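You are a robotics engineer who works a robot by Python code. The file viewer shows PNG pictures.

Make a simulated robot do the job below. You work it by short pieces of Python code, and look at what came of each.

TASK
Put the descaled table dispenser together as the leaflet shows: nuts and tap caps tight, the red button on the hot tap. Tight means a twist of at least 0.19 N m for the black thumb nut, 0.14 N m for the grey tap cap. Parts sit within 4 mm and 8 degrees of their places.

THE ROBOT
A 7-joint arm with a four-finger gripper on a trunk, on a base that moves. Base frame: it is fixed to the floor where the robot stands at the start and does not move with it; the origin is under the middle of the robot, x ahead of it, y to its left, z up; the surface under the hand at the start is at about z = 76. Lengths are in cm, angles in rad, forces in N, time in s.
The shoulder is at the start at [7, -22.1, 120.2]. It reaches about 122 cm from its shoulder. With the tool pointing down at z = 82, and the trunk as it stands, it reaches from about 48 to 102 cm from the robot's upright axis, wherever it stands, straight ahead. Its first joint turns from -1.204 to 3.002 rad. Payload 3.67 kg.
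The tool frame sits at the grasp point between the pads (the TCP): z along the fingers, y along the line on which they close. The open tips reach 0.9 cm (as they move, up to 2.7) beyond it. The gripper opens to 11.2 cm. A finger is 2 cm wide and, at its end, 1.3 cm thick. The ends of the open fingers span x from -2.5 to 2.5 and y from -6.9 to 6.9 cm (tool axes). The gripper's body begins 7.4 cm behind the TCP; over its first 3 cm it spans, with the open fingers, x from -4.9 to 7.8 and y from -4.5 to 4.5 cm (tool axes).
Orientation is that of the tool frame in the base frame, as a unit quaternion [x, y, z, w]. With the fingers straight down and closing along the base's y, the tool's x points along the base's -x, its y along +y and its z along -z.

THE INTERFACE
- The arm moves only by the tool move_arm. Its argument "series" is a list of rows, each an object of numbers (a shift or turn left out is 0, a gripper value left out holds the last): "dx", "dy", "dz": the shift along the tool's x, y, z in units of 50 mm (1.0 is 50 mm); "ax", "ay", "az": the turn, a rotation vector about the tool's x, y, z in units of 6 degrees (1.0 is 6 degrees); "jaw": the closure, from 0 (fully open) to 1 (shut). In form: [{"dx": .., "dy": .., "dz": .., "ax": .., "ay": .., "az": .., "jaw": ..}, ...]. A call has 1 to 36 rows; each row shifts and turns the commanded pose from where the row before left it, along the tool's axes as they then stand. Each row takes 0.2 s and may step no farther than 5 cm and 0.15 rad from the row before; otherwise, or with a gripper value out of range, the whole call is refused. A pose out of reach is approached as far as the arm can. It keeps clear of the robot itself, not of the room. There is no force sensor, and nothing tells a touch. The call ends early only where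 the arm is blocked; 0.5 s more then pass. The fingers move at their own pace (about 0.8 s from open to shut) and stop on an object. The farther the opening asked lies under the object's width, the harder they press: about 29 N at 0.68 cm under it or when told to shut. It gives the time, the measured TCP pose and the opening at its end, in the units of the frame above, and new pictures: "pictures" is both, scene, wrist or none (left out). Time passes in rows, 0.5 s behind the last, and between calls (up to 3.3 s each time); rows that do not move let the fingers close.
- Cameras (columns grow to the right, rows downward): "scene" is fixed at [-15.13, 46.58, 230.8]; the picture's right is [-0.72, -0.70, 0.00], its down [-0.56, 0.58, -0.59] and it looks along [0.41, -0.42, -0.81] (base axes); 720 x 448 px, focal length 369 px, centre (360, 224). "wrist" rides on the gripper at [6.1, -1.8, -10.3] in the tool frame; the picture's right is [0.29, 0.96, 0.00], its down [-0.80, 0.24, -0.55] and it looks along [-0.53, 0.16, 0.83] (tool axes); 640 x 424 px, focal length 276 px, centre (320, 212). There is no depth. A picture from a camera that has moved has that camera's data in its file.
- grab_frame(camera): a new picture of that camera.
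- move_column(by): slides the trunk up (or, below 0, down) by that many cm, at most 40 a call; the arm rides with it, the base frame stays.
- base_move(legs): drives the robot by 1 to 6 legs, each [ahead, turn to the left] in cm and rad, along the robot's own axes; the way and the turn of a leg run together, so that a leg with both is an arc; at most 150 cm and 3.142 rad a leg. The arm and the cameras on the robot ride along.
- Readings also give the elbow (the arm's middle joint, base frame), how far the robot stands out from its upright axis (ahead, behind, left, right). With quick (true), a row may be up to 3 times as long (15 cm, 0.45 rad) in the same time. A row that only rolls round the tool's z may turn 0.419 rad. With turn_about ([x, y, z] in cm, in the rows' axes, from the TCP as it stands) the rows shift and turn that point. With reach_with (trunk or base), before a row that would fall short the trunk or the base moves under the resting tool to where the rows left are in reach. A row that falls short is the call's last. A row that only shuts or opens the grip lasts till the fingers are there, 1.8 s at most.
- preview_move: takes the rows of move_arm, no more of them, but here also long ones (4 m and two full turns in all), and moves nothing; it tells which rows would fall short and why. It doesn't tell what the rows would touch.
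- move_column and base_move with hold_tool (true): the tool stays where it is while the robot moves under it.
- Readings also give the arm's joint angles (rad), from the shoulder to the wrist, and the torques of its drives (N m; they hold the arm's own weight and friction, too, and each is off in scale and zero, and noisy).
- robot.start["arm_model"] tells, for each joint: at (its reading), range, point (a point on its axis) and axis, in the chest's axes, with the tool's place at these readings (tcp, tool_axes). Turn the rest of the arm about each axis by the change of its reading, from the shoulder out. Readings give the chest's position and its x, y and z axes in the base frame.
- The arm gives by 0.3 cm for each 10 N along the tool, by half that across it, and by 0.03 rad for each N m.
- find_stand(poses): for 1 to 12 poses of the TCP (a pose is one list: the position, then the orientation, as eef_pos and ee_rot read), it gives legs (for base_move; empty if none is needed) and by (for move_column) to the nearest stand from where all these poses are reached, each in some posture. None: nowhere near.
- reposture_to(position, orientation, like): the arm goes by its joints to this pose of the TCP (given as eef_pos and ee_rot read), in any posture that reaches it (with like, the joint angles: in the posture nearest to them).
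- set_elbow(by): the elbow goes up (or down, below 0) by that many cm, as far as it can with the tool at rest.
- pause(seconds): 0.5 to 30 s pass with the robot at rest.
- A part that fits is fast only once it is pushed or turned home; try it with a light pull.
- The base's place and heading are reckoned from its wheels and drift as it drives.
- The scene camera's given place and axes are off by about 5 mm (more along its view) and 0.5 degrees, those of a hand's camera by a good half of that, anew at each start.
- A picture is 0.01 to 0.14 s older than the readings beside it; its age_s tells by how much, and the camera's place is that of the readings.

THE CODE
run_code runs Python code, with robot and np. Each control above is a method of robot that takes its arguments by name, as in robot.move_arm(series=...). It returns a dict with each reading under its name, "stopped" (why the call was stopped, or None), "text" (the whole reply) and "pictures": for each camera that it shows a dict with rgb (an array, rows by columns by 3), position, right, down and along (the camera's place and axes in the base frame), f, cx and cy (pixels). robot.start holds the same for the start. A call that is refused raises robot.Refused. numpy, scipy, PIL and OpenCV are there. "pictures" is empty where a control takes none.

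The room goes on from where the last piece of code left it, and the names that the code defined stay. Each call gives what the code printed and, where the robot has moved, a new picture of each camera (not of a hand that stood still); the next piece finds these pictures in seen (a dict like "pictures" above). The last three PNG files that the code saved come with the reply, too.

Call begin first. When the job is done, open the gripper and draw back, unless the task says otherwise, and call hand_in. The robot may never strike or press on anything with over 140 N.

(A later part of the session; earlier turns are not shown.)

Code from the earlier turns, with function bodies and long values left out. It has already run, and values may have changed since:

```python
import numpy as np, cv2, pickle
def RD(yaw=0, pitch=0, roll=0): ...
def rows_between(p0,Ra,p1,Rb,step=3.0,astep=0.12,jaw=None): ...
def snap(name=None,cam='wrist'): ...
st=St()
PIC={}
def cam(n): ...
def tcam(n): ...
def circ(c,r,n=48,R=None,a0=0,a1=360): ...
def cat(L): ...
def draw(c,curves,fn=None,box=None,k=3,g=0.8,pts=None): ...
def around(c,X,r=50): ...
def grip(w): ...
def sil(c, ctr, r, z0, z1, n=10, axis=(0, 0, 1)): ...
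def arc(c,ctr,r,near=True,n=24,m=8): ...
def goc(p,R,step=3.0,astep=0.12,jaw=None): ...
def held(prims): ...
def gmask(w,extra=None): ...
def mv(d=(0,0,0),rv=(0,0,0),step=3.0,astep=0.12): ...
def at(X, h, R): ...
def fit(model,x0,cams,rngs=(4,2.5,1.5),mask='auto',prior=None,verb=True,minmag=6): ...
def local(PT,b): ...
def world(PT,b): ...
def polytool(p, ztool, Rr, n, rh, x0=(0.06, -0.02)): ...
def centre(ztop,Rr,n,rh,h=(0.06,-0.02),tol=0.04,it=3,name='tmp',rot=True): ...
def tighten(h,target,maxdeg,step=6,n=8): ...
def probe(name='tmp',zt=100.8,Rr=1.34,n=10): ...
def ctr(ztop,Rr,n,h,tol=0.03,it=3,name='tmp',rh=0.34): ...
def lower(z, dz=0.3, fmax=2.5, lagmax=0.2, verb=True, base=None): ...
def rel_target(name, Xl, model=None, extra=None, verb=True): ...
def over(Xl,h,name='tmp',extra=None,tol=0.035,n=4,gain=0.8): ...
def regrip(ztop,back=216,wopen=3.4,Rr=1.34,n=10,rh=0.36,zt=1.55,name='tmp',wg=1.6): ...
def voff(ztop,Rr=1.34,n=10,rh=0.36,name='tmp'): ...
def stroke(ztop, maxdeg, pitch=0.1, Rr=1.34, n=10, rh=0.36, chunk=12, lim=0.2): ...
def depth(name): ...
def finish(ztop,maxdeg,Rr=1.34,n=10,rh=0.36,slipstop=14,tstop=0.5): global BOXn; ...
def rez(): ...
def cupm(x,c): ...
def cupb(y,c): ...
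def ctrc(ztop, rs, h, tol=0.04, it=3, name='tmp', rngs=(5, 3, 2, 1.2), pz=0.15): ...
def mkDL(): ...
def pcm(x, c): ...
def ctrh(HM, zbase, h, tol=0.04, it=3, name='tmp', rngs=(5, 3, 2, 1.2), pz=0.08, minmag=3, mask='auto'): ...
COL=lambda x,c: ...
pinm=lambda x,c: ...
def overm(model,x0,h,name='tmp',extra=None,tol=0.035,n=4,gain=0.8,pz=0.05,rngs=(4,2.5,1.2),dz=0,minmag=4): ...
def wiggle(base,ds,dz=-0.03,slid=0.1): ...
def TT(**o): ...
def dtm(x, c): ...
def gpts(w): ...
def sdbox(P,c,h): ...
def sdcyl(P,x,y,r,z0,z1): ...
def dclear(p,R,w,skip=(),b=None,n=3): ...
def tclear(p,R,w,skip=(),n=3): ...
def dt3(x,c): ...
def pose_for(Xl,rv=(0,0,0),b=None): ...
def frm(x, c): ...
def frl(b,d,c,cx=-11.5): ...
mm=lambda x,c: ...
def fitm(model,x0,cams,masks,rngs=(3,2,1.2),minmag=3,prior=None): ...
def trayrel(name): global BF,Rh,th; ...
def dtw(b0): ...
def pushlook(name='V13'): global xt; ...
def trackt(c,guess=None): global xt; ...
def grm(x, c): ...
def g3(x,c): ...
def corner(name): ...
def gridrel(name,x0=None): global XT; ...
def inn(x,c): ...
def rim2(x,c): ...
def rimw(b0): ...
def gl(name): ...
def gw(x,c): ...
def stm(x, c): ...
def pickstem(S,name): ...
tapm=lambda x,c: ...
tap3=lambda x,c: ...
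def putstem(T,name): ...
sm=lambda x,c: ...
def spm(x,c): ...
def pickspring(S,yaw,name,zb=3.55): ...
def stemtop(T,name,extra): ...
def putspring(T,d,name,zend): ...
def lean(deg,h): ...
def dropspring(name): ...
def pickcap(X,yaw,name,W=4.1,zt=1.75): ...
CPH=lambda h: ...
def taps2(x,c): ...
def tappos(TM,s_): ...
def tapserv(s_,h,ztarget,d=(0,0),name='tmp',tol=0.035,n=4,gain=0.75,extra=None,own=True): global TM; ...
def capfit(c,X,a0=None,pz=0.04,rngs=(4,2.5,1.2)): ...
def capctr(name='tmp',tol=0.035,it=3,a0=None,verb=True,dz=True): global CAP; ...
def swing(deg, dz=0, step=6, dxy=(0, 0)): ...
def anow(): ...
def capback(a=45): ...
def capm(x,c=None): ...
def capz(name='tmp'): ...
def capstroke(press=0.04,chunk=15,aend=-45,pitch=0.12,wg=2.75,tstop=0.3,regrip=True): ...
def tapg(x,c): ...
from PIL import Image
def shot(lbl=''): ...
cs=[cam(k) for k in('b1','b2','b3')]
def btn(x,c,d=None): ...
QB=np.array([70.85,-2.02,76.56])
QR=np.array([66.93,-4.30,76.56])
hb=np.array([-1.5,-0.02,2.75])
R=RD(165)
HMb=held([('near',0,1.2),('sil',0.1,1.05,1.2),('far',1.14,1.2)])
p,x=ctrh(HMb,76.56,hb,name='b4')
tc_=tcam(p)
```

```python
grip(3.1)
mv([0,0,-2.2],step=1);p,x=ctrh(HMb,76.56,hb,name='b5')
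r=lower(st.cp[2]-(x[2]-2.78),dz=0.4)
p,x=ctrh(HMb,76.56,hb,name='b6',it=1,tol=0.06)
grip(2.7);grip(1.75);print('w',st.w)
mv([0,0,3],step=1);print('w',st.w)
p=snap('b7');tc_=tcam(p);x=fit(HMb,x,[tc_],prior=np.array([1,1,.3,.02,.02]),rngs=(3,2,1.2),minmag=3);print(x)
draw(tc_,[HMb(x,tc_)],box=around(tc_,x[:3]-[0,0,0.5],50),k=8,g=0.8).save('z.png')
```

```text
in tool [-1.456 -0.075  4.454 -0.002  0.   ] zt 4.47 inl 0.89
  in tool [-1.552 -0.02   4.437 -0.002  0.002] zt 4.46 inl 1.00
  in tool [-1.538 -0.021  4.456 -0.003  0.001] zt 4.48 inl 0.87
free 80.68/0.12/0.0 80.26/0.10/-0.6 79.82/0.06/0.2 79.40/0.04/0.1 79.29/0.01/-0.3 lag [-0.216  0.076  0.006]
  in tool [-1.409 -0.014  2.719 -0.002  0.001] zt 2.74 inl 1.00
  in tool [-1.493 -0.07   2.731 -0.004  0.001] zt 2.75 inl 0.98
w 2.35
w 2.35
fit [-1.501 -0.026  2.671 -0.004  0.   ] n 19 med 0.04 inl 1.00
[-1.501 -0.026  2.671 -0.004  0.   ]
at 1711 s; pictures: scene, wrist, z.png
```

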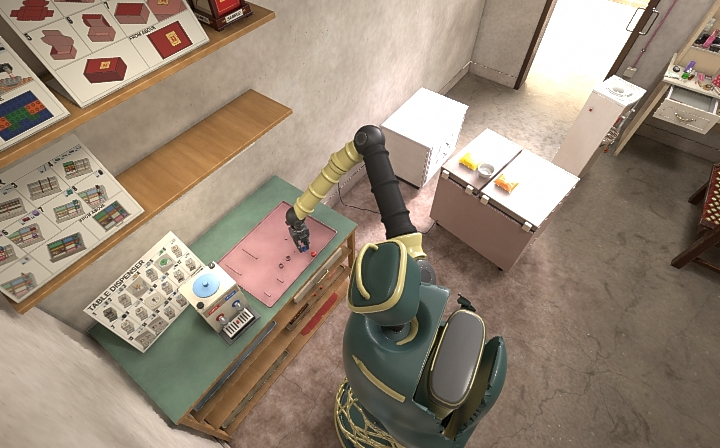

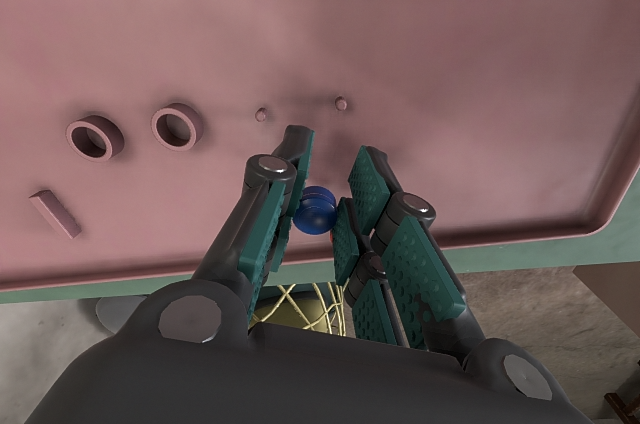

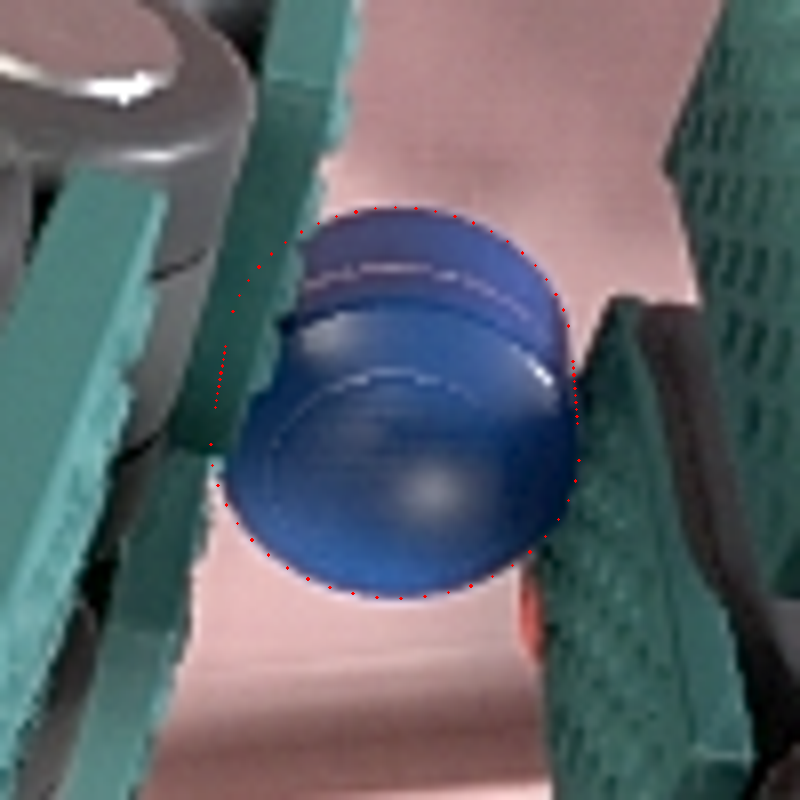

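```python
hU=np.array([-1.50,-0.026,2.70])
goc([69,-2,90],RD(165),2.5);goc([69,-2,90],RD(85),3);goc([66,5,94],RD(3.4),3);goc([60,28,98],RD(3.4),3)
R=RD(3.4);XC=np.array([62.97,37.48,89.9])
goc(at(XC+[0,0,5.2],hU,R)+[-1,0,0],R,2.5);rez()
P=at(XC+[1.2,0,4.0],hU,R);print(dclear(P,R,2.4));goc(P,R,1)
p=snap('b8');c=cam(p);tc_=tcam(p);x=fit(HMb,[*hU,0,0],[tc_],prior=np.array([1,1,.1,.02,.02]),rngs=(3,2,1.2),minmag=3);print(x,st.w)
xc_,s1=capfit(c,XC);print(xc_,s1)
draw(c,[capm(xc_),circ([xc_[0],xc_[1],92.1],0.18,10),circ(xc_[:3],0.35,12)],box=around(c,xc_[:3]+[0,0,1.5],45),k=10,g=0.8).save('z.png')
```

```text
rezero [ 0.044  0.078 -0.05 ] [-1.317 -1.068 -0.293]
[('body', 1.54), ('stemC', 2.02), ('lid', 3.78)]
fit [-1.505 -0.026  2.682  0.    -0.002] n 18 med 0.08 inl 1.00
[-1.505 -0.026  2.682  0.    -0.002] 2.35
[63.027 37.492 89.896  0.308] 0.22295573423243137
at 1726 s; pictures: scene, wrist, z.png
```

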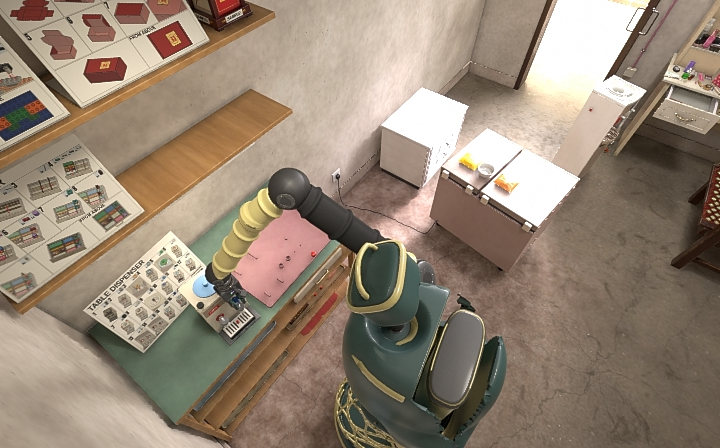

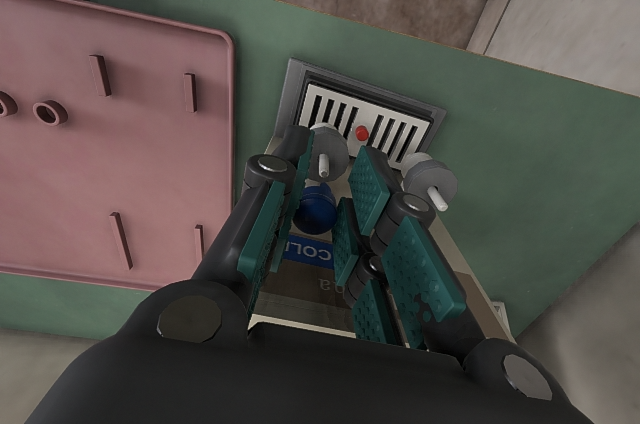

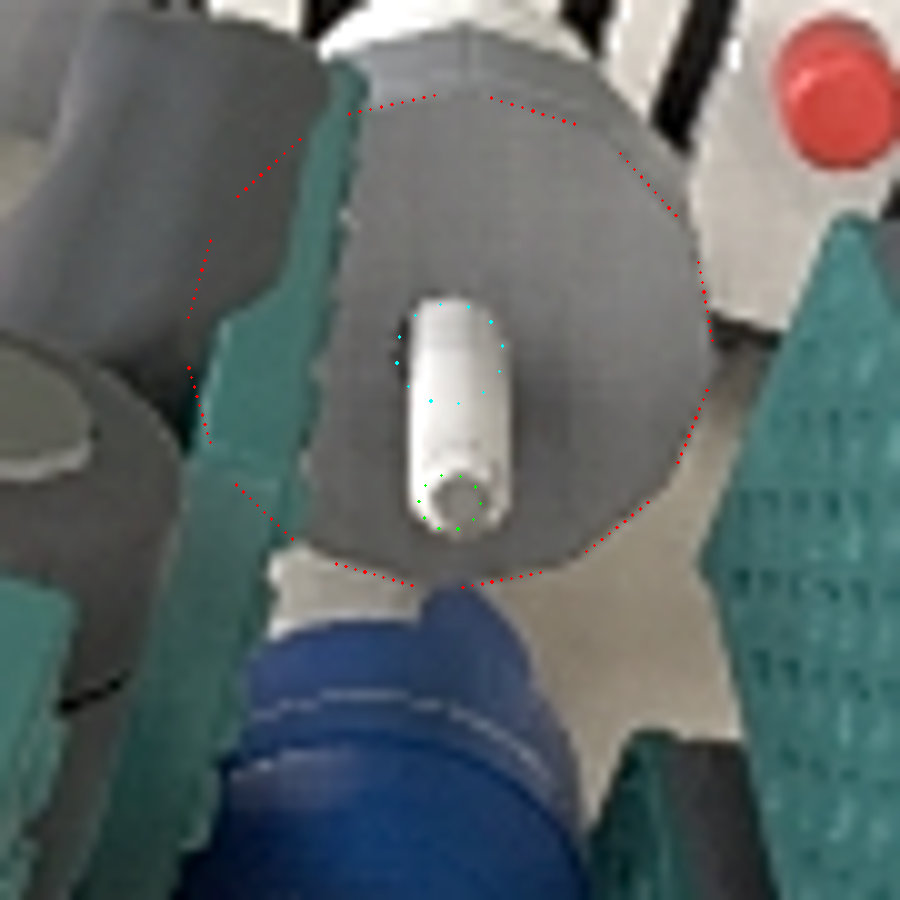

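```python
BH=lambda h: np.array([[h[0]+1.27*np.cos(a),h[1]+1.27*np.sin(a),h[2]-z] for a in np.linspace(0,6.28,16) for z in(0,1.3)])
XC=xc_.copy();dt=np.array([-0.03,0.06,0])
def capstem(x,c):
    return cat([capm(x),sil(c,np.array([x[0]+dt[0],x[1]+dt[1],0]),0.288,x[2]+0.15,x[2]+1.9,12)])
def bshot(lbl='',name='tmp',X=None):
    X=XC if X is None else X
    c=cam(snap(name));x=fit(capstem,X,[c],rngs=(3,2,1.2),mask=gmask(c['w'],BH(hU)),prior=np.array([1,1,.03,.02]),minmag=3,verb=False)
    H=c['pt']+c['Rt'].apply(hU);e=x[:3]+dt-H
    print(lbl,'cap',x,'inl %.2f'%st.inl,'base',H,'tip-held',e[:2],'tau1 %.1f'%st.tau[0],'lag',st.p-st.cp,'tilt',c['Rt'].apply([0,0,1])[:2]);return c,x,H,e
H=c['pt']+c['Rt'].apply(hU);e=XC[:3]+dt-H
mv([e[0],e[1],0],step=0.6);mv([0,0,92.55-H[2]],step=0.6)
for i in range(4):
    c,x,H,e=bshot()
    if np.abs(e[:2]).max()<0.035: break
    mv([e[0]*.75,e[1]*.75,0])
draw(c,[capstem(x,c),circ(H,1.2,24),circ(H,0.3,10)],box=around(c,x[:3]+[0,0,1.5],45),k=10,g=0.8).save('z.png')
```

```text
cap [63.024 37.523 89.895  0.307] inl 0.88 base [63.031 37.681 92.446] tip-held [-0.037 -0.099] tau1 39.2 lag [-0.004  0.06  -0.158] tilt [-0.004  0.001]
 cap [63.003 37.598 89.896  0.306] inl 0.71 base [62.99  37.581 92.549] tip-held [-0.017  0.077] tau1 39.2 lag [ 0.003  0.044 -0.098] tilt [-0.002  0.002]
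 cap [62.957 37.497 89.897  0.307] inl 0.91 base [62.959 37.575 92.422] tip-held [-0.032 -0.017] tau1 39.2 lag [-0.034  0.036 -0.108] tilt [-0.003  0.001]
at 1729 s; pictures: scene, wrist, z.png
```

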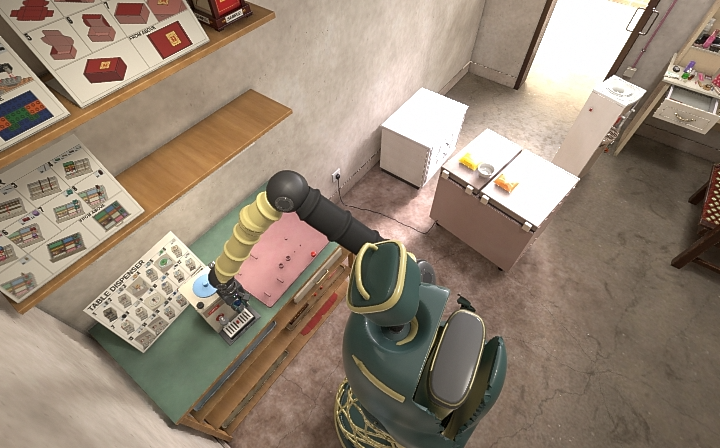

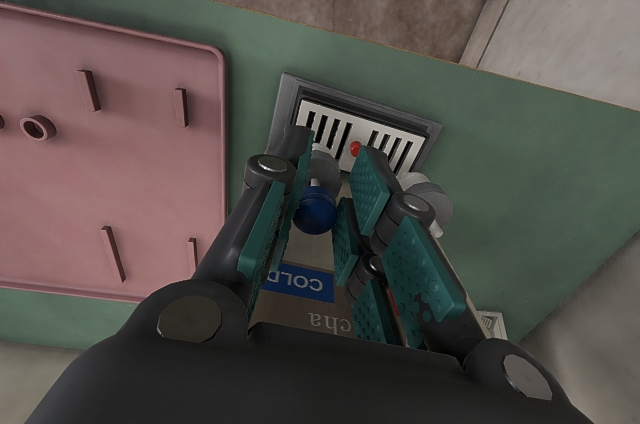

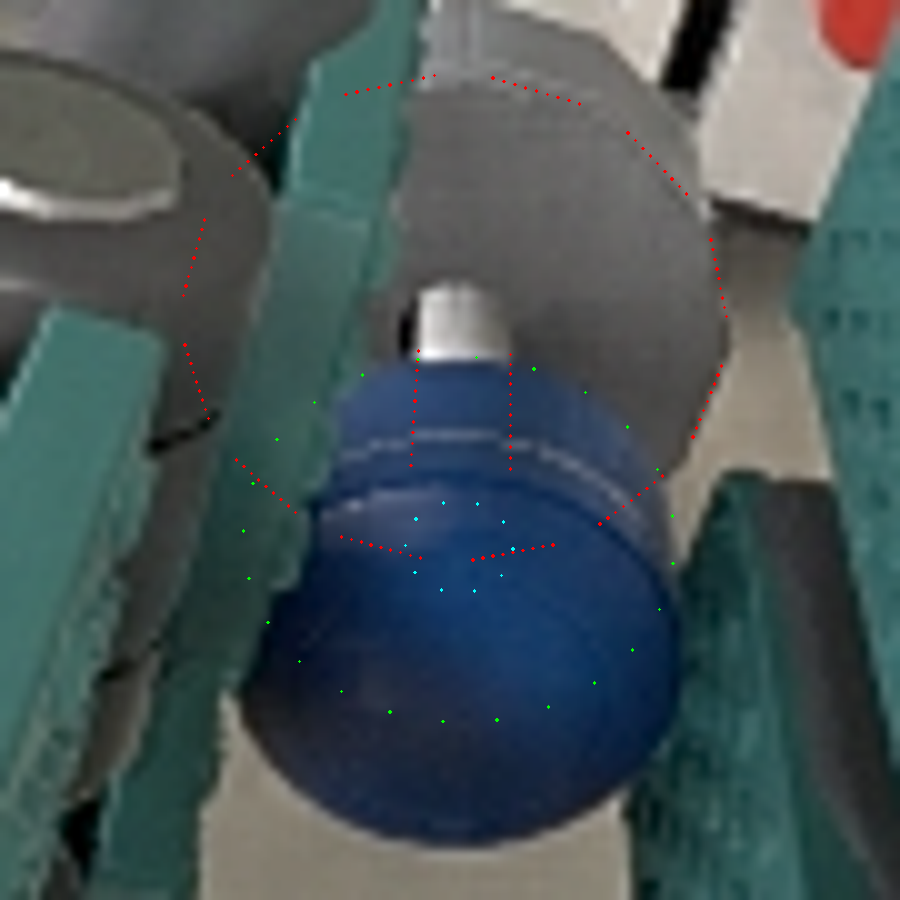

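```python
zoff=st.cp[2]-H[2];print(zoff)
r=lower(91.0+zoff,dz=0.12,base=39.2,fmax=2.5)
c,x,H,e=bshot('touch')
tc_=tcam(PIC['tmp']);xx=fit(HMb,[*hU,0,0],[tc_],prior=np.array([1,1,.1,.02,.02]),rngs=(3,2,1.2),minmag=3);print(xx,st.w)
draw(c,[capstem(x,c),circ(H,1.2,24)],box=around(c,x[:3]+[0,0,1.5],45),k=10,g=0.8).save('z.png')
```

```text
2.8860243784158968
CONTACT 95.00/-0.19/1.3 95.03/-0.04/-0.0 94.92/-0.03/0.8 94.69/-0.14/0.0 94.59/-0.12/0.1 94.53/-0.06/0.2 94.31/-0.16/0.7 94.31/-0.04/0.6 94.17/-0.06/-0.2 94.09/-0.02/1.2 94.10/0.11/1.5 lag [-0.004  0.016  0.112]
touch cap [63.062 37.528 89.895  0.308] inl 1.00 base [62.99  37.598 91.443] tip-held [ 0.043 -0.009] tau1 37.5 lag [-0.004  0.016  0.112] tilt [-0. -0.]
fit [-1.509 -0.012  2.692 -0.    -0.001] n 19 med 0.11 inl 1.00
[-1.509 -0.012  2.692 -0.    -0.001] 2.35
at 1734 s; pictures: scene, wrist, z.png
```

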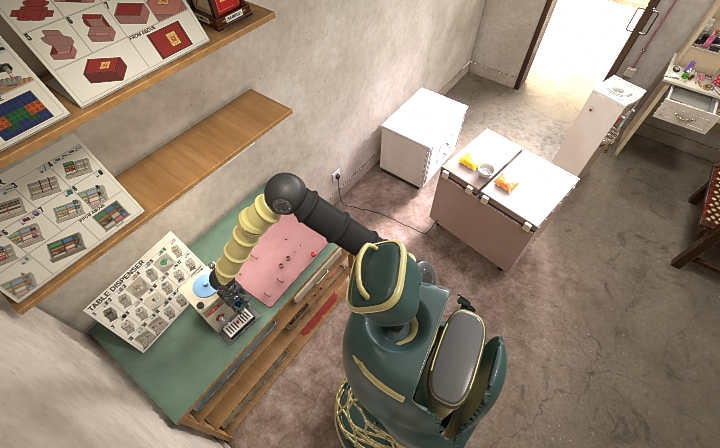

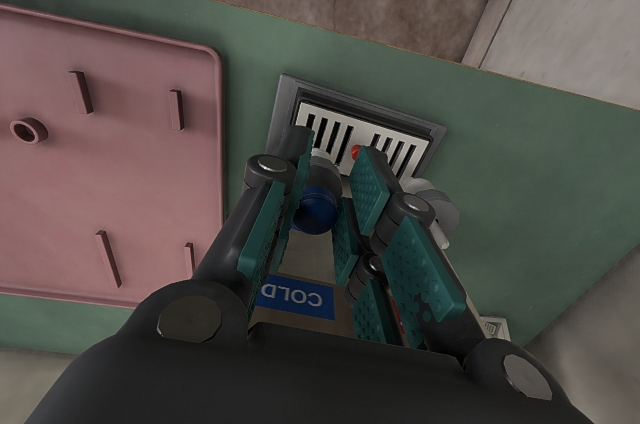

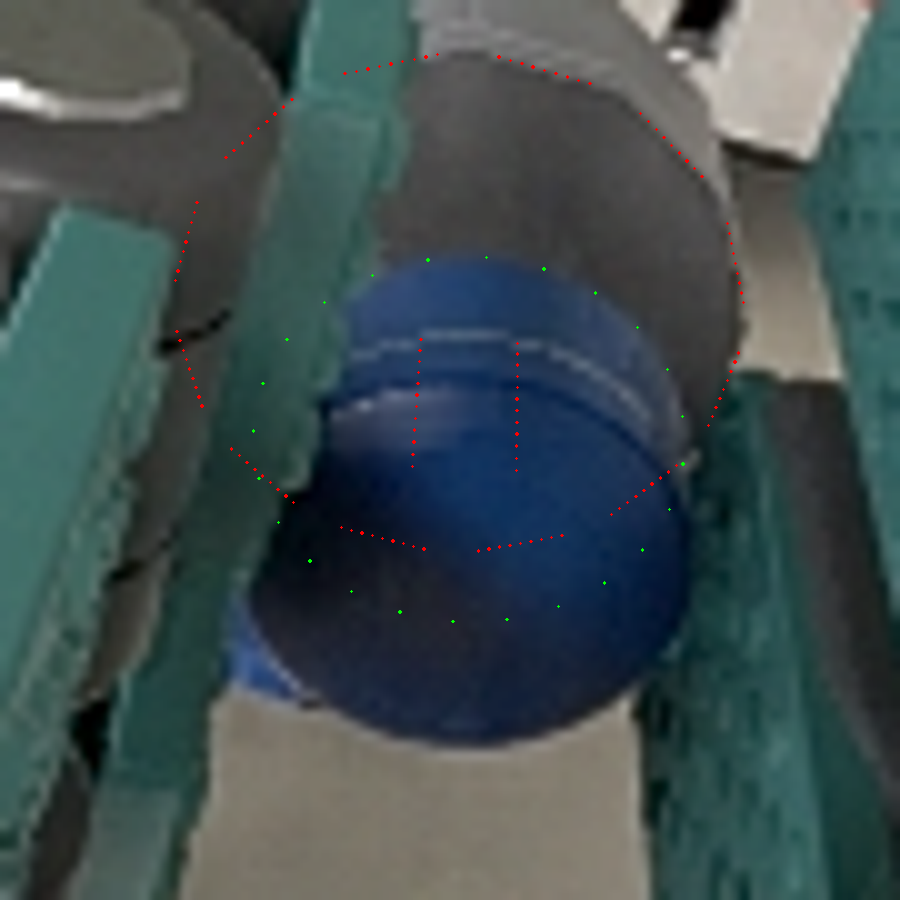

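```python
def pressin(base,fmax=10,n=14,dz=0.08):
    out=[]
    for i in range(n):
        mv([0,0,-dz]);f=base-st.tau[0]
        c=cam(snap('tmp'));H=c['pt']+c['Rt'].apply(hU)
        out.append('%.2f/%.2f/%.2f/%.1f'%(st.cp[2],st.p[2],H[2],f))
        if f>fmax: break
    print(' '.join(out));return f
pressin(39.0)
c,x,H,e=bshot('pressed')
tc_=tcam(PIC['tmp']);xx=fit(HMb,[*hU,0,0],[tc_],prior=np.array([1,1,.1,.02,.02]),rngs=(3,2,1.2),minmag=3);print(xx,st.w)
draw(c,[capstem(x,c),circ(H,1.2,24)],box=around(c,x[:3]+[0,0,1.5],45),k=10,g=0.8).save('z.png')
```

```text
93.91/94.09/91.43/3.6 93.83/94.08/91.39/5.5 93.75/94.08/91.39/4.3 93.67/94.07/91.41/5.5 93.59/94.05/91.37/7.0 93.51/94.04/91.36/6.0 93.43/93.82/91.19/7.4 93.35/93.80/91.18/9.3 93.27/93.79/91.10/8.9 93.19/93.77/91.09/10.1
pressed cap [63.027 37.459 89.896  0.308] inl 1.00 base [63.048 37.577 91.092] tip-held [-0.051 -0.059] tau1 28.9 lag [ 0.086 -0.044  0.582] tilt [0.008 0.002]
fit [-1.612  0.046  2.657  0.    -0.003] n 19 med 0.18 inl 0.95
[-1.612  0.046  2.657  0.    -0.003] 2.33
at 1738 s; pictures: scene, wrist, z.png
```

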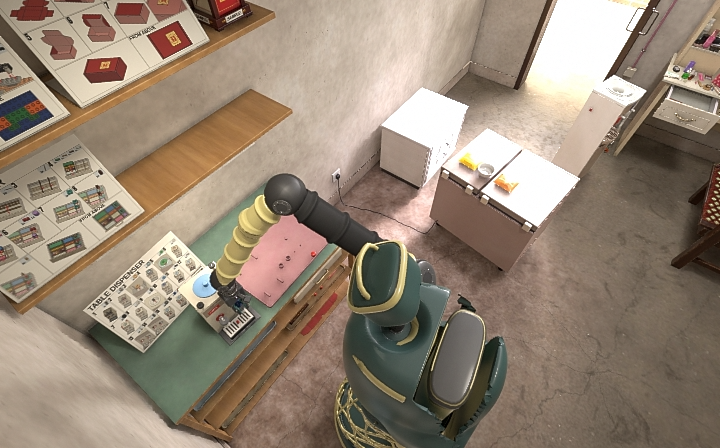

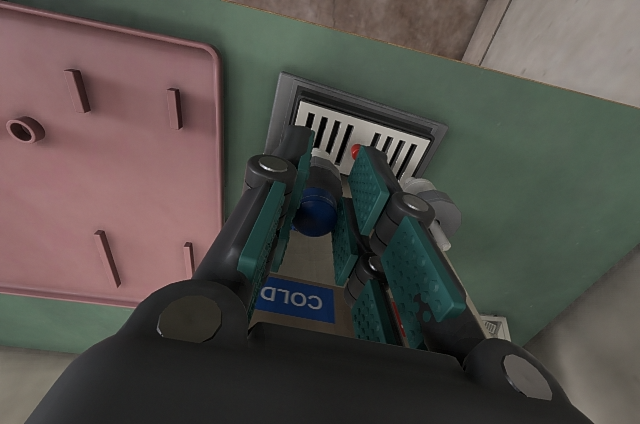

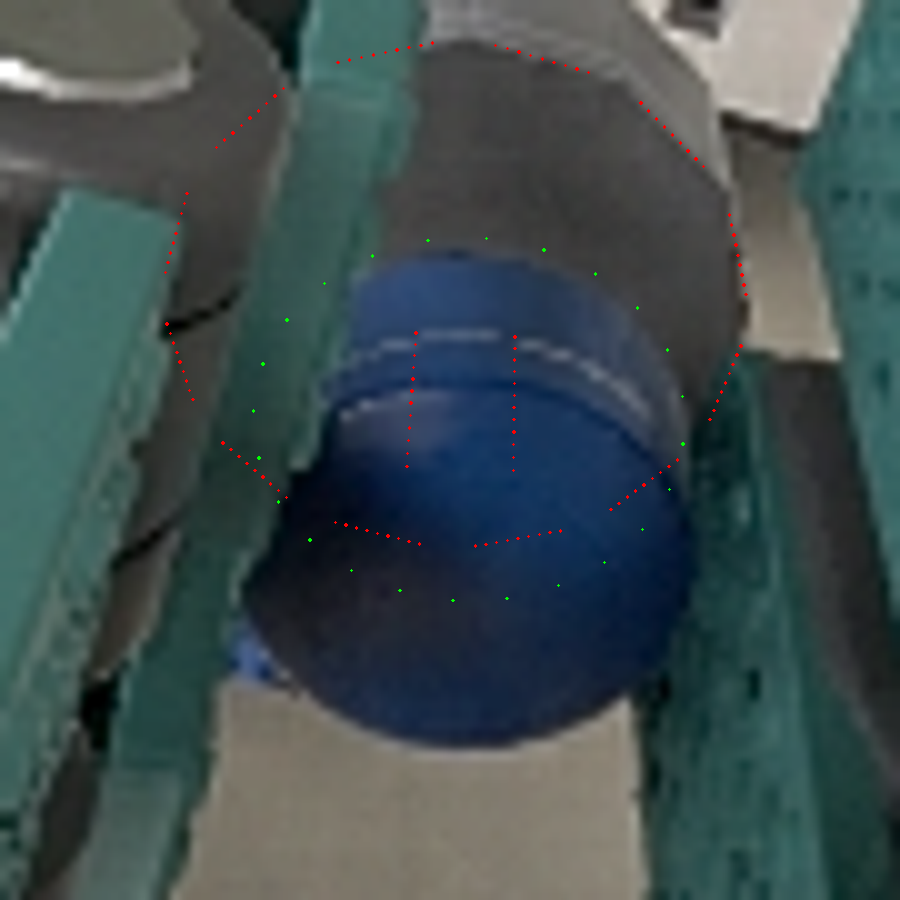

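```python
mv([0,0,0.55]);c,x,H,e=bshot('eased','b9')
tc_=tcam(PIC['b9'])
for pz in(0.02,1):
    xx=fit(HMb,[-1.5,-0.026,2.45,0,0],[tc_],prior=np.array([0.02 if pz==1 else 1,1,pz,.01,.01]),rngs=(3,2,1.2),minmag=3);print(xx)
c2=cam('b2');q=np.array([70.87,-2.013,76.56])
ims=[draw(c2,[arc(c2,q+[0,0,h],1.2,True,24) for h in(0,0.6,0.8,1.0)],box=around(c2,q+[0,0,0.6],24),k=16,g=0.7)]
t2=tcam(PIC['b7']);o=np.array([-1.501,-0.026,2.70])
ims.append(draw(t2,[held([('near',h,1.2)])([*o,0,0],t2) for h in(0,0.6,0.8,1.0)],box=around(t2,o-[0,0,0.6],24),k=16,g=0.6))
W=Image.new('RGB',(768*2,768));W.paste(ims[0],(0,0));W.paste(ims[1],(768,0));W.save('z.png')
```

```text
eased cap [63.008 37.485 89.895  0.307] inl 1.00 base [62.978 37.564 91.15 ] tip-held [ 0.    -0.019] tau1 35.5 lag [ 0.046 -0.054  0.062] tilt [0.005 0.001]
fit [-1.481 -0.024  2.451  0.     0.   ] n 18 med 0.09 inl 1.00
[-1.481 -0.024  2.451  0.     0.   ]
fit [-1.5   -0.012  2.481  0.     0.   ] n 18 med 0.09 inl 1.00
[-1.5   -0.012  2.481  0.     0.   ]
at 1738 s; pictures: scene, wrist, z.png
```

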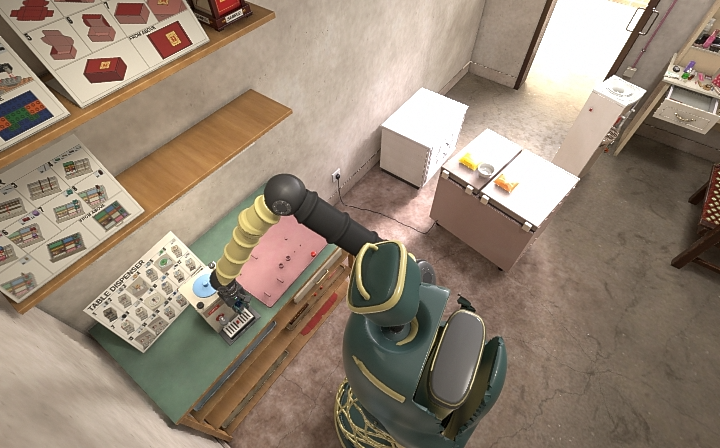

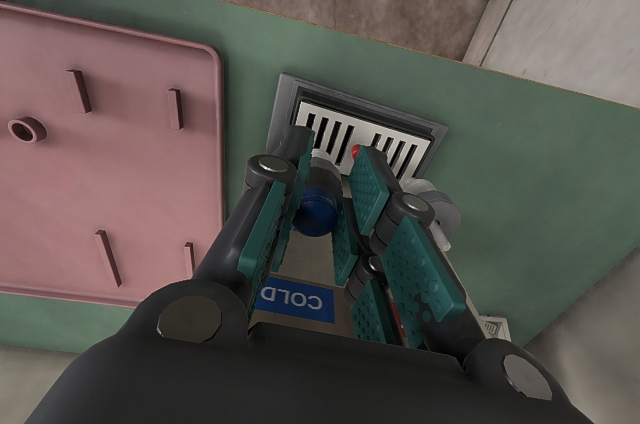

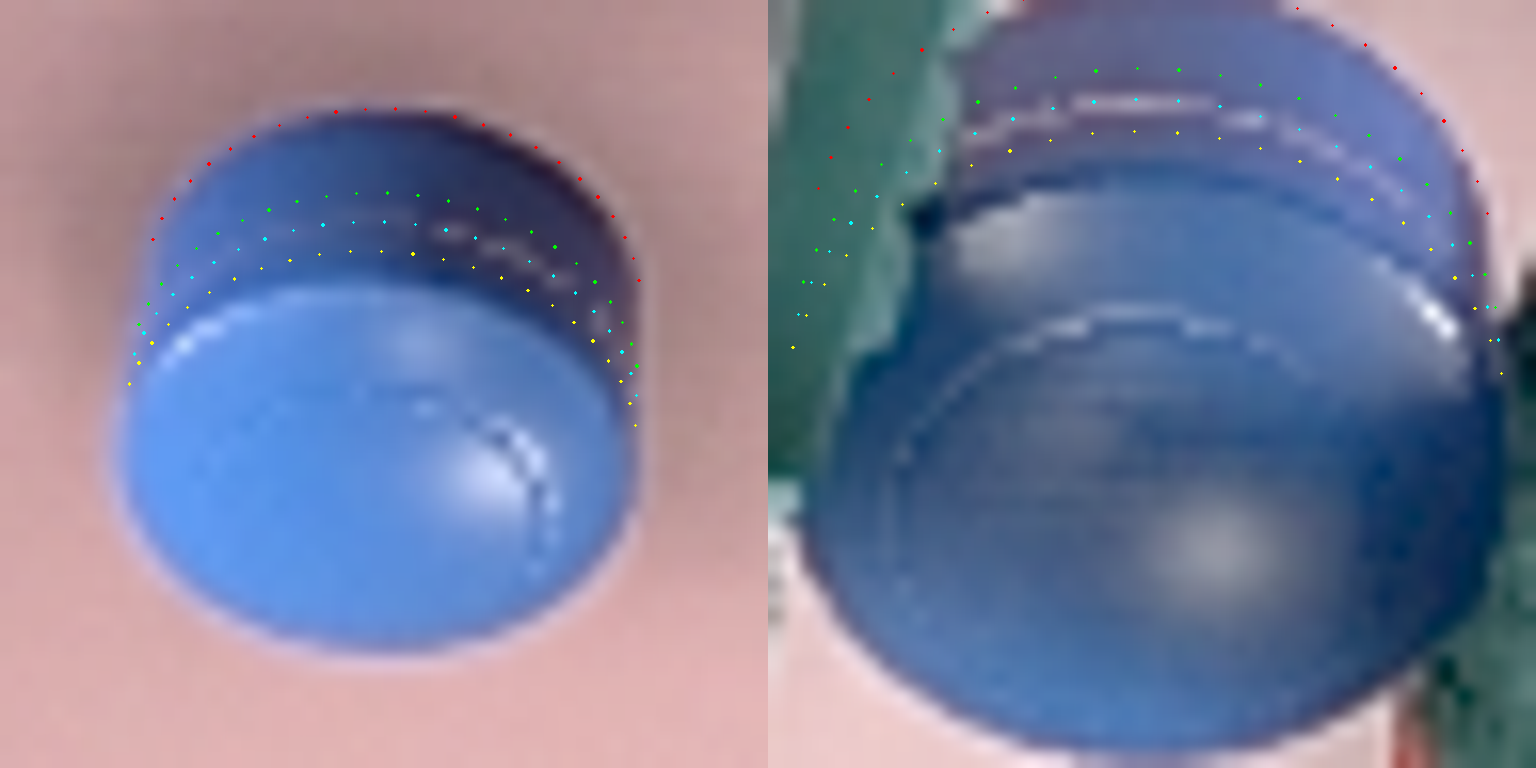

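```python
hU=np.array([-1.49,-0.02,2.47])
def pull(base,fmin=-2.8,n=10,dz=0.07,zmax=None):
    out=[]
    for i in range(n):
        mv([0,0,dz]);f=base-st.tau[0]
        p=snap('tmp');c=cam(p);H=c['pt']+c['Rt'].apply(hU)
        out.append('%.2f/%.2f/%.2f/%.1f'%(st.cp[2],st.p[2],H[2],f))
        if f<fmin or (zmax and H[2]>zmax): break
    print(' '.join(out));return f
pull(39.0,n=12,zmax=91.75)
c,x,H,e=bshot('pulled')
tc_=tcam(PIC['tmp']);xx=fit(HMb,[*hU,0,0],[tc_],prior=np.array([0.02,1,1,.01,.01]),rngs=(3,2,1.2),minmag=3);print(xx,st.w)
```

```text
93.81/93.82/91.40/2.6 93.88/93.82/91.40/2.4 93.95/93.84/91.41/1.0 94.02/94.03/91.51/0.3 94.09/94.02/91.50/-0.2 94.16/94.03/91.56/-0.9 94.23/94.04/91.55/-1.5 94.30/94.38/91.90/0.5
pulled cap [63.13  37.555 89.895  0.307] inl 1.00 base [63.075 37.621 91.896] tip-held [ 0.025 -0.005] tau1 38.5 lag [0.106 0.036 0.082] tilt [ 0.001 -0.003]
fit [-1.49  -0.007  2.47   0.     0.   ] n 18 med 0.11 inl 1.00
[-1.49  -0.007  2.47   0.     0.   ] 2.33
at 1742 s; pictures: scene, wrist
```

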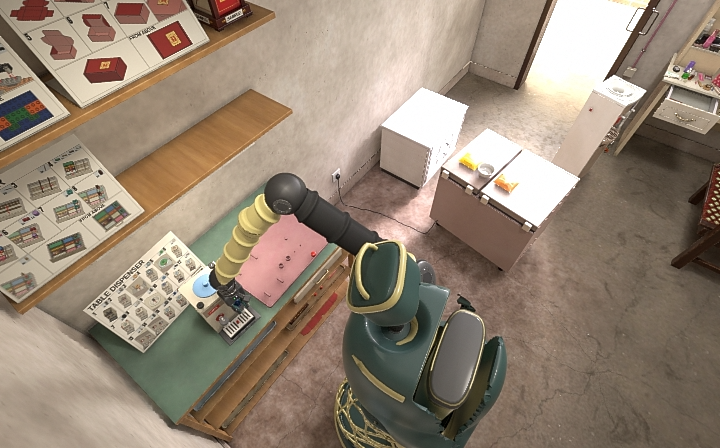

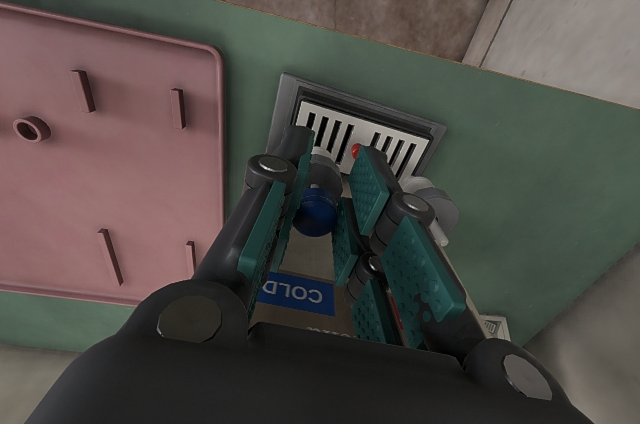

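```python
pull(39.0,n=8,zmax=92.35,fmin=-2.8)
c,x,H,e=bshot('pulled2','b10')
draw(c,[capstem(x,c),circ(H,1.2,24)],box=around(c,x[:3]+[0,0,1.5],45),k=10,g=0.8).save('z.png')
```

```text
94.37/94.35/91.88/0.7 94.44/94.42/91.92/-0.0 94.51/94.48/92.01/-0.2 94.58/94.58/92.07/0.4 94.65/94.56/92.06/1.2 94.72/94.62/92.11/0.6 94.79/94.80/92.29/-0.0 94.86/94.74/92.32/0.6
pulled2 cap [62.992 37.466 89.896  0.309] inl 0.85 base [62.883 37.595 92.317] tip-held [ 0.079 -0.069] tau1 38.4 lag [-0.114 -0.014 -0.118] tilt [ 0.001 -0.003]
at 1746 s; pictures: scene, wrist, z.png
```

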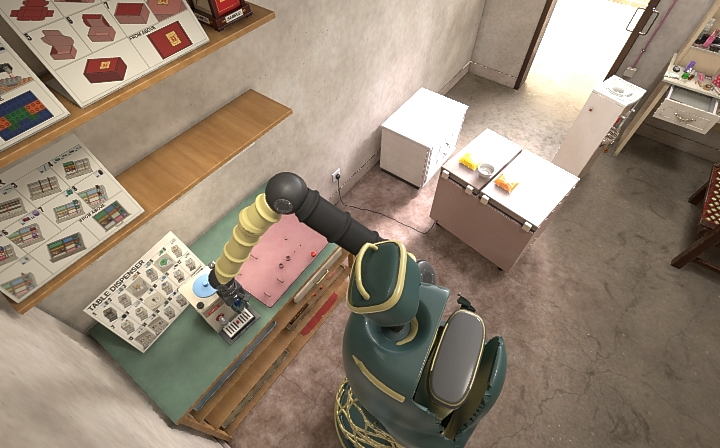

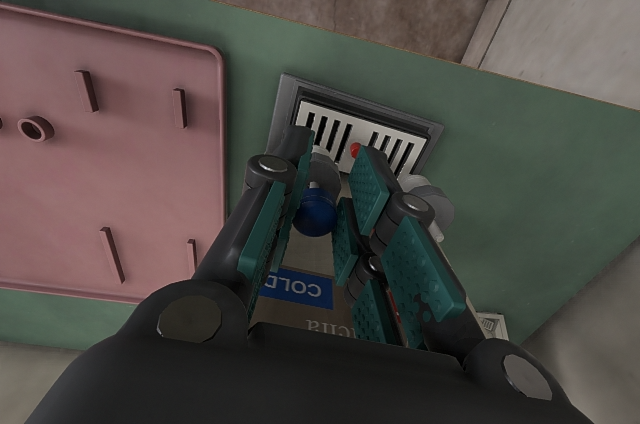

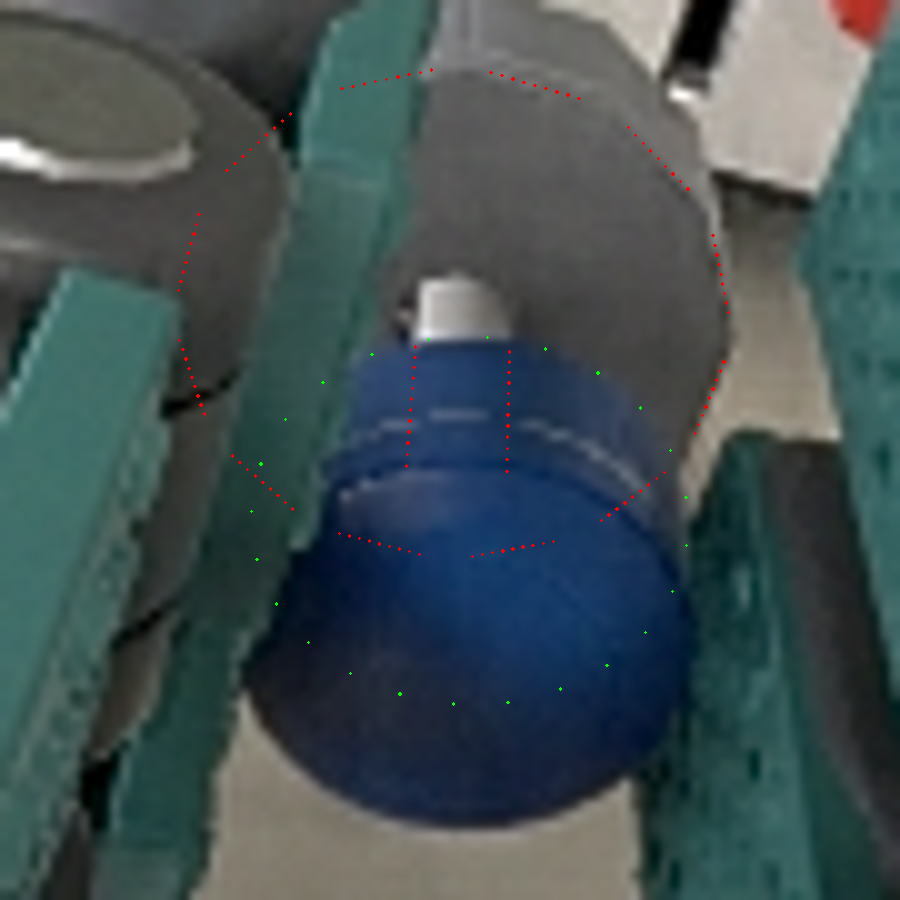

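```python
pull(38.9,n=6,dz=0.25,fmin=-2.5)
mv([1.2,0,0],step=0.4)
c,x,H,e=bshot('above','b11')
draw(c,[capm(x),circ([x[0],x[1],92.1],0.18,10),circ(x[:3],0.35,12)],box=around(c,x[:3]+[0,0,1.5],45),k=10,g=0.8).save('z.png')
```

```text
95.11/95.05/92.56/0.6 95.36/95.38/92.88/0.1 95.61/95.58/93.10/1.0 95.86/95.81/93.37/1.0 96.11/96.03/93.58/0.5 96.36/96.22/93.80/1.1
above cap [63.078 37.527 89.895  0.303] inl 0.91 base [64.193 37.648 93.798] tip-held [-1.145 -0.061] tau1 38.5 lag [ 0.016  0.056 -0.098] tilt [ 0.    -0.002]
at 1750 s; pictures: scene, wrist, z.png
```

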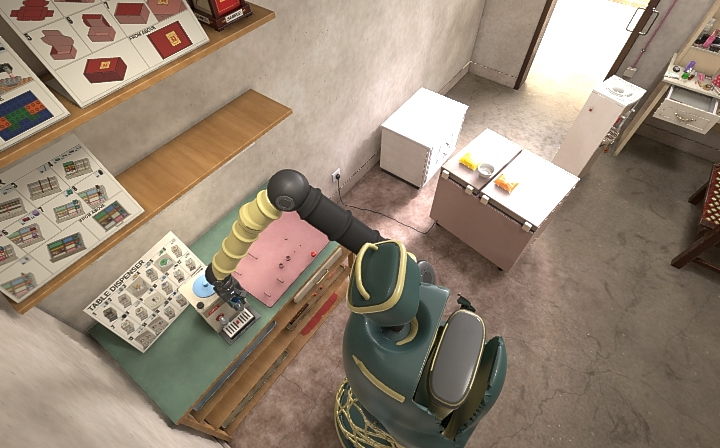

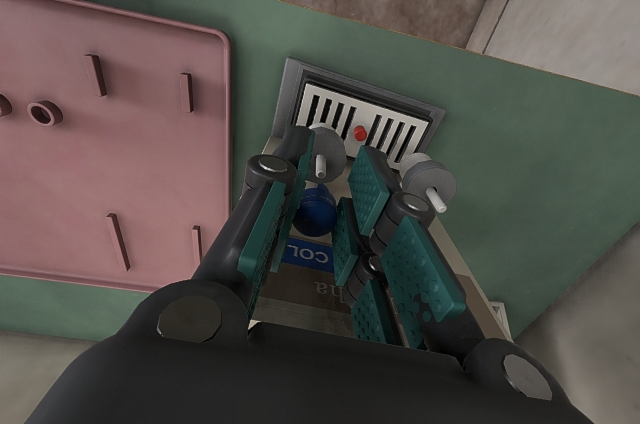

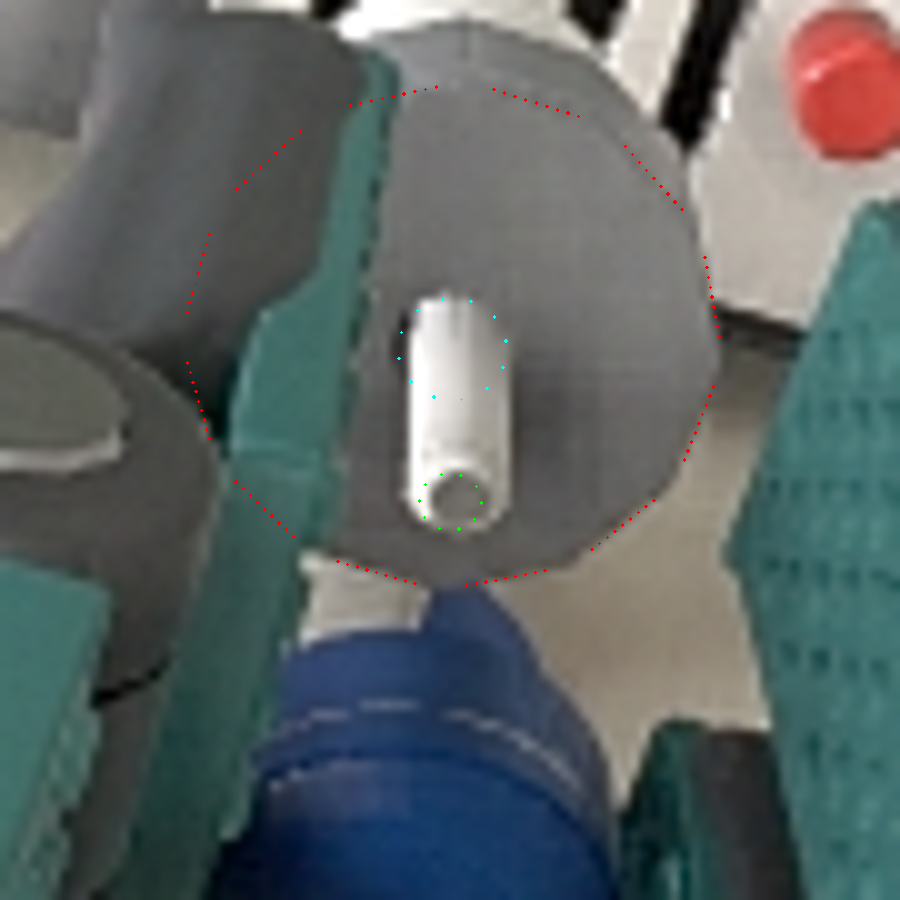

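```python
mv([-6,0,0.5],step=2)
for pt_ in(40,-40): print(pt_,RD(3.4,pitch=pt_).apply([0,0,1]))
sg=40 if RD(3.4,pitch=40).apply([0,0,1])[0]>0 else -40
Rs=RD(3.4,pitch=sg);Ps=np.array([55.5,41.2,92.5])
print(dclear(Ps,Rs,2.4))
rows=rows_between(st.cp,st.cR,Ps,Rs,3.0,0.14)
print(robot.preview_move(series=rows)['text'][:600])
```

```text
40 [ 0.642  0.038 -0.766]
-40 [-0.642 -0.038 -0.766]
[('capH', 3.08), ('capC', 3.13), ('tapH', 3.6)]
every row is in reach
at 1751 s; pictures: scene, wrist
```

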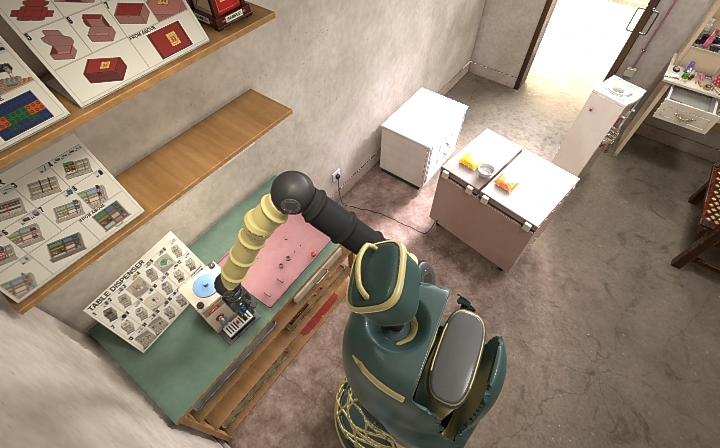

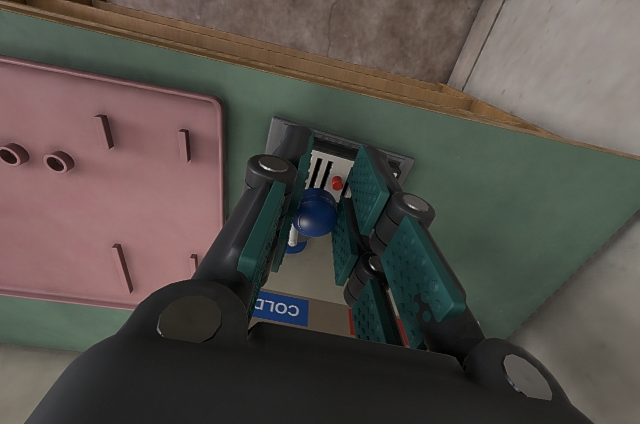

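```python
Ps=np.array([56.0,36.7,89.6]);print(dclear(Ps,Rs,2.4))
goc([55,37,95],Rs,2);goc(Ps,Rs,1.5)
c=cam(snap('b12'));print(c['position'],st.q)
X=np.array([63.03,37.5,89.895,0.307])
draw(c,[capm(X),circ([X[0],X[1],92.1],0.18,10)],box=around(c,X[:3]+[0,0,0.8],45),k=10,g=0.8).save('z.png')
```

```text
[('capC', 1.79), ('tapC', 2.22), ('stemC', 3.27)]
[44.508 33.811 93.411] [ 2.176 -0.051  0.707  2.171 -2.058 -1.063  2.594]
at 1756 s; pictures: scene, wrist, z.png
```

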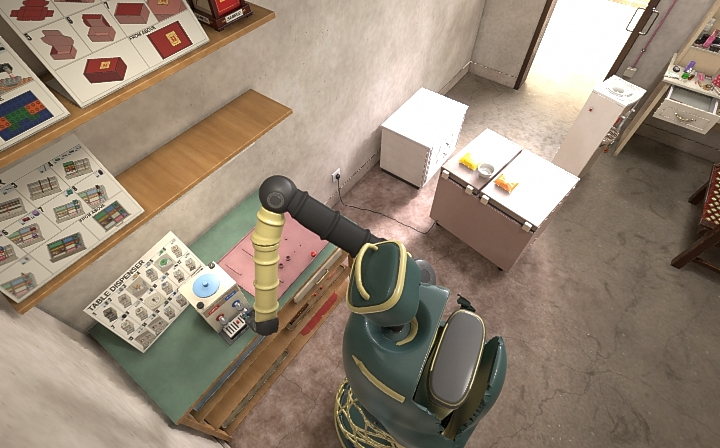

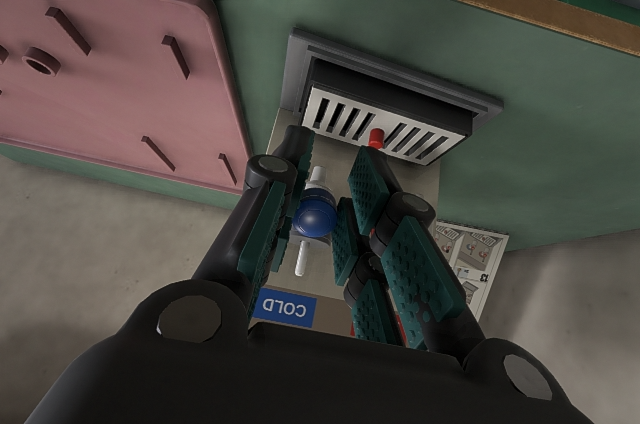

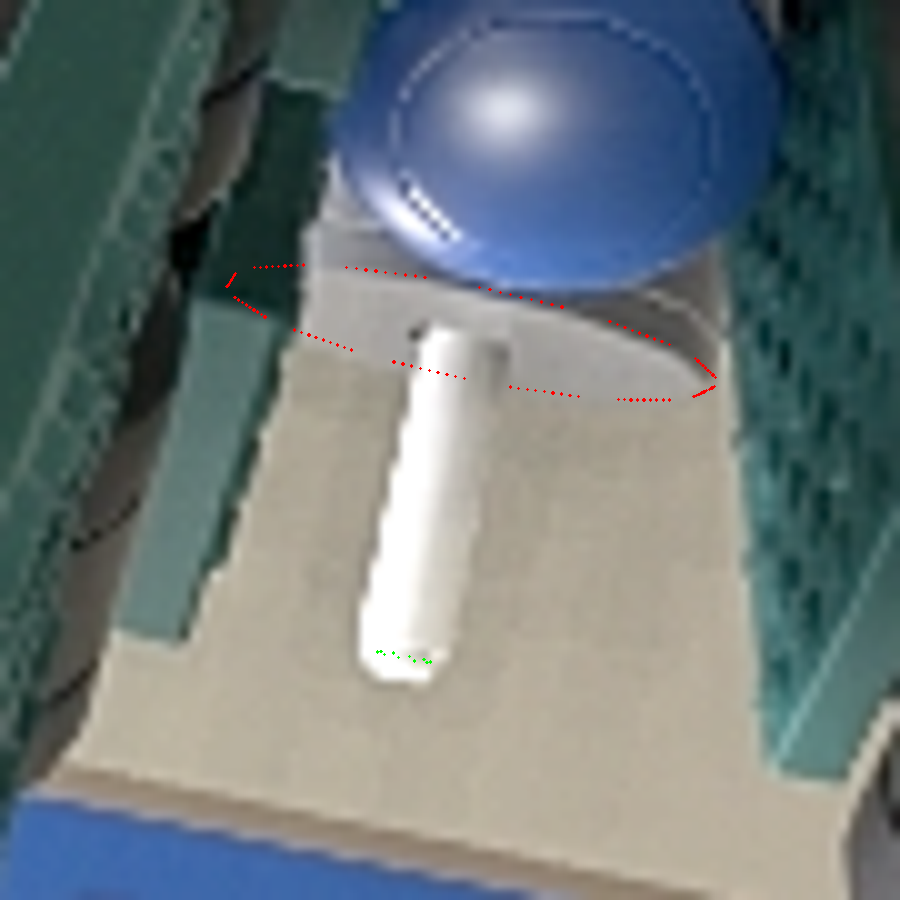

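```python
goc([55,37,95.5],Rs,1.5);R=RD(3.4);goc([56,37.4,97],R,2);rez()
grip(1.5)
goc(at([XC[0],XC[1],93.6],hU,R),R,1.5)
p=snap('b13');xx=fit(HMb,[*hU,0,0],[tcam(p)],prior=np.array([0.05,1,0.05,.01,.01]),rngs=(3,2,1.2),minmag=3);print(xx,st.w)
dt=np.array([-0.06,0.04,0])
c,x,H,e=bshot();mv([e[0]*.8,e[1]*.8,92.65-H[2]],step=0.5)
for i in range(4):
    c,x,H,e=bshot()
    if np.abs(e[:2]).max()<0.035: break
    mv([e[0]*.7,e[1]*.7,0])
```

```text
rezero [-0.055  0.01  -0.035] [0.554 0.617 0.176]
fit [-1.493 -0.034  2.469  0.     0.   ] n 18 med 0.06 inl 1.00
[-1.493 -0.034  2.469  0.     0.   ] 2.33
 cap [62.983 37.57  89.898  0.306] inl 0.98 base [63.006 37.574 93.639] tip-held [-0.082  0.036] tau1 43.5 lag [-0.078  0.066  0.1  ] tilt [-0.    -0.003]
 cap [63.121 37.548 89.895  0.304] inl 0.84 base [63.044 37.552 92.74 ] tip-held [0.017 0.036] tau1 43.1 lag [0.067 0.047 0.159] tilt [-0.    -0.001]
 cap [63.135 37.542 89.895  0.308] inl 0.84 base [63.044 37.553 92.729] tip-held [0.031 0.028] tau1 43.7 lag [0.055 0.032 0.149] tilt [-0.    -0.003]
at 1765 s; pictures: scene, wrist
```

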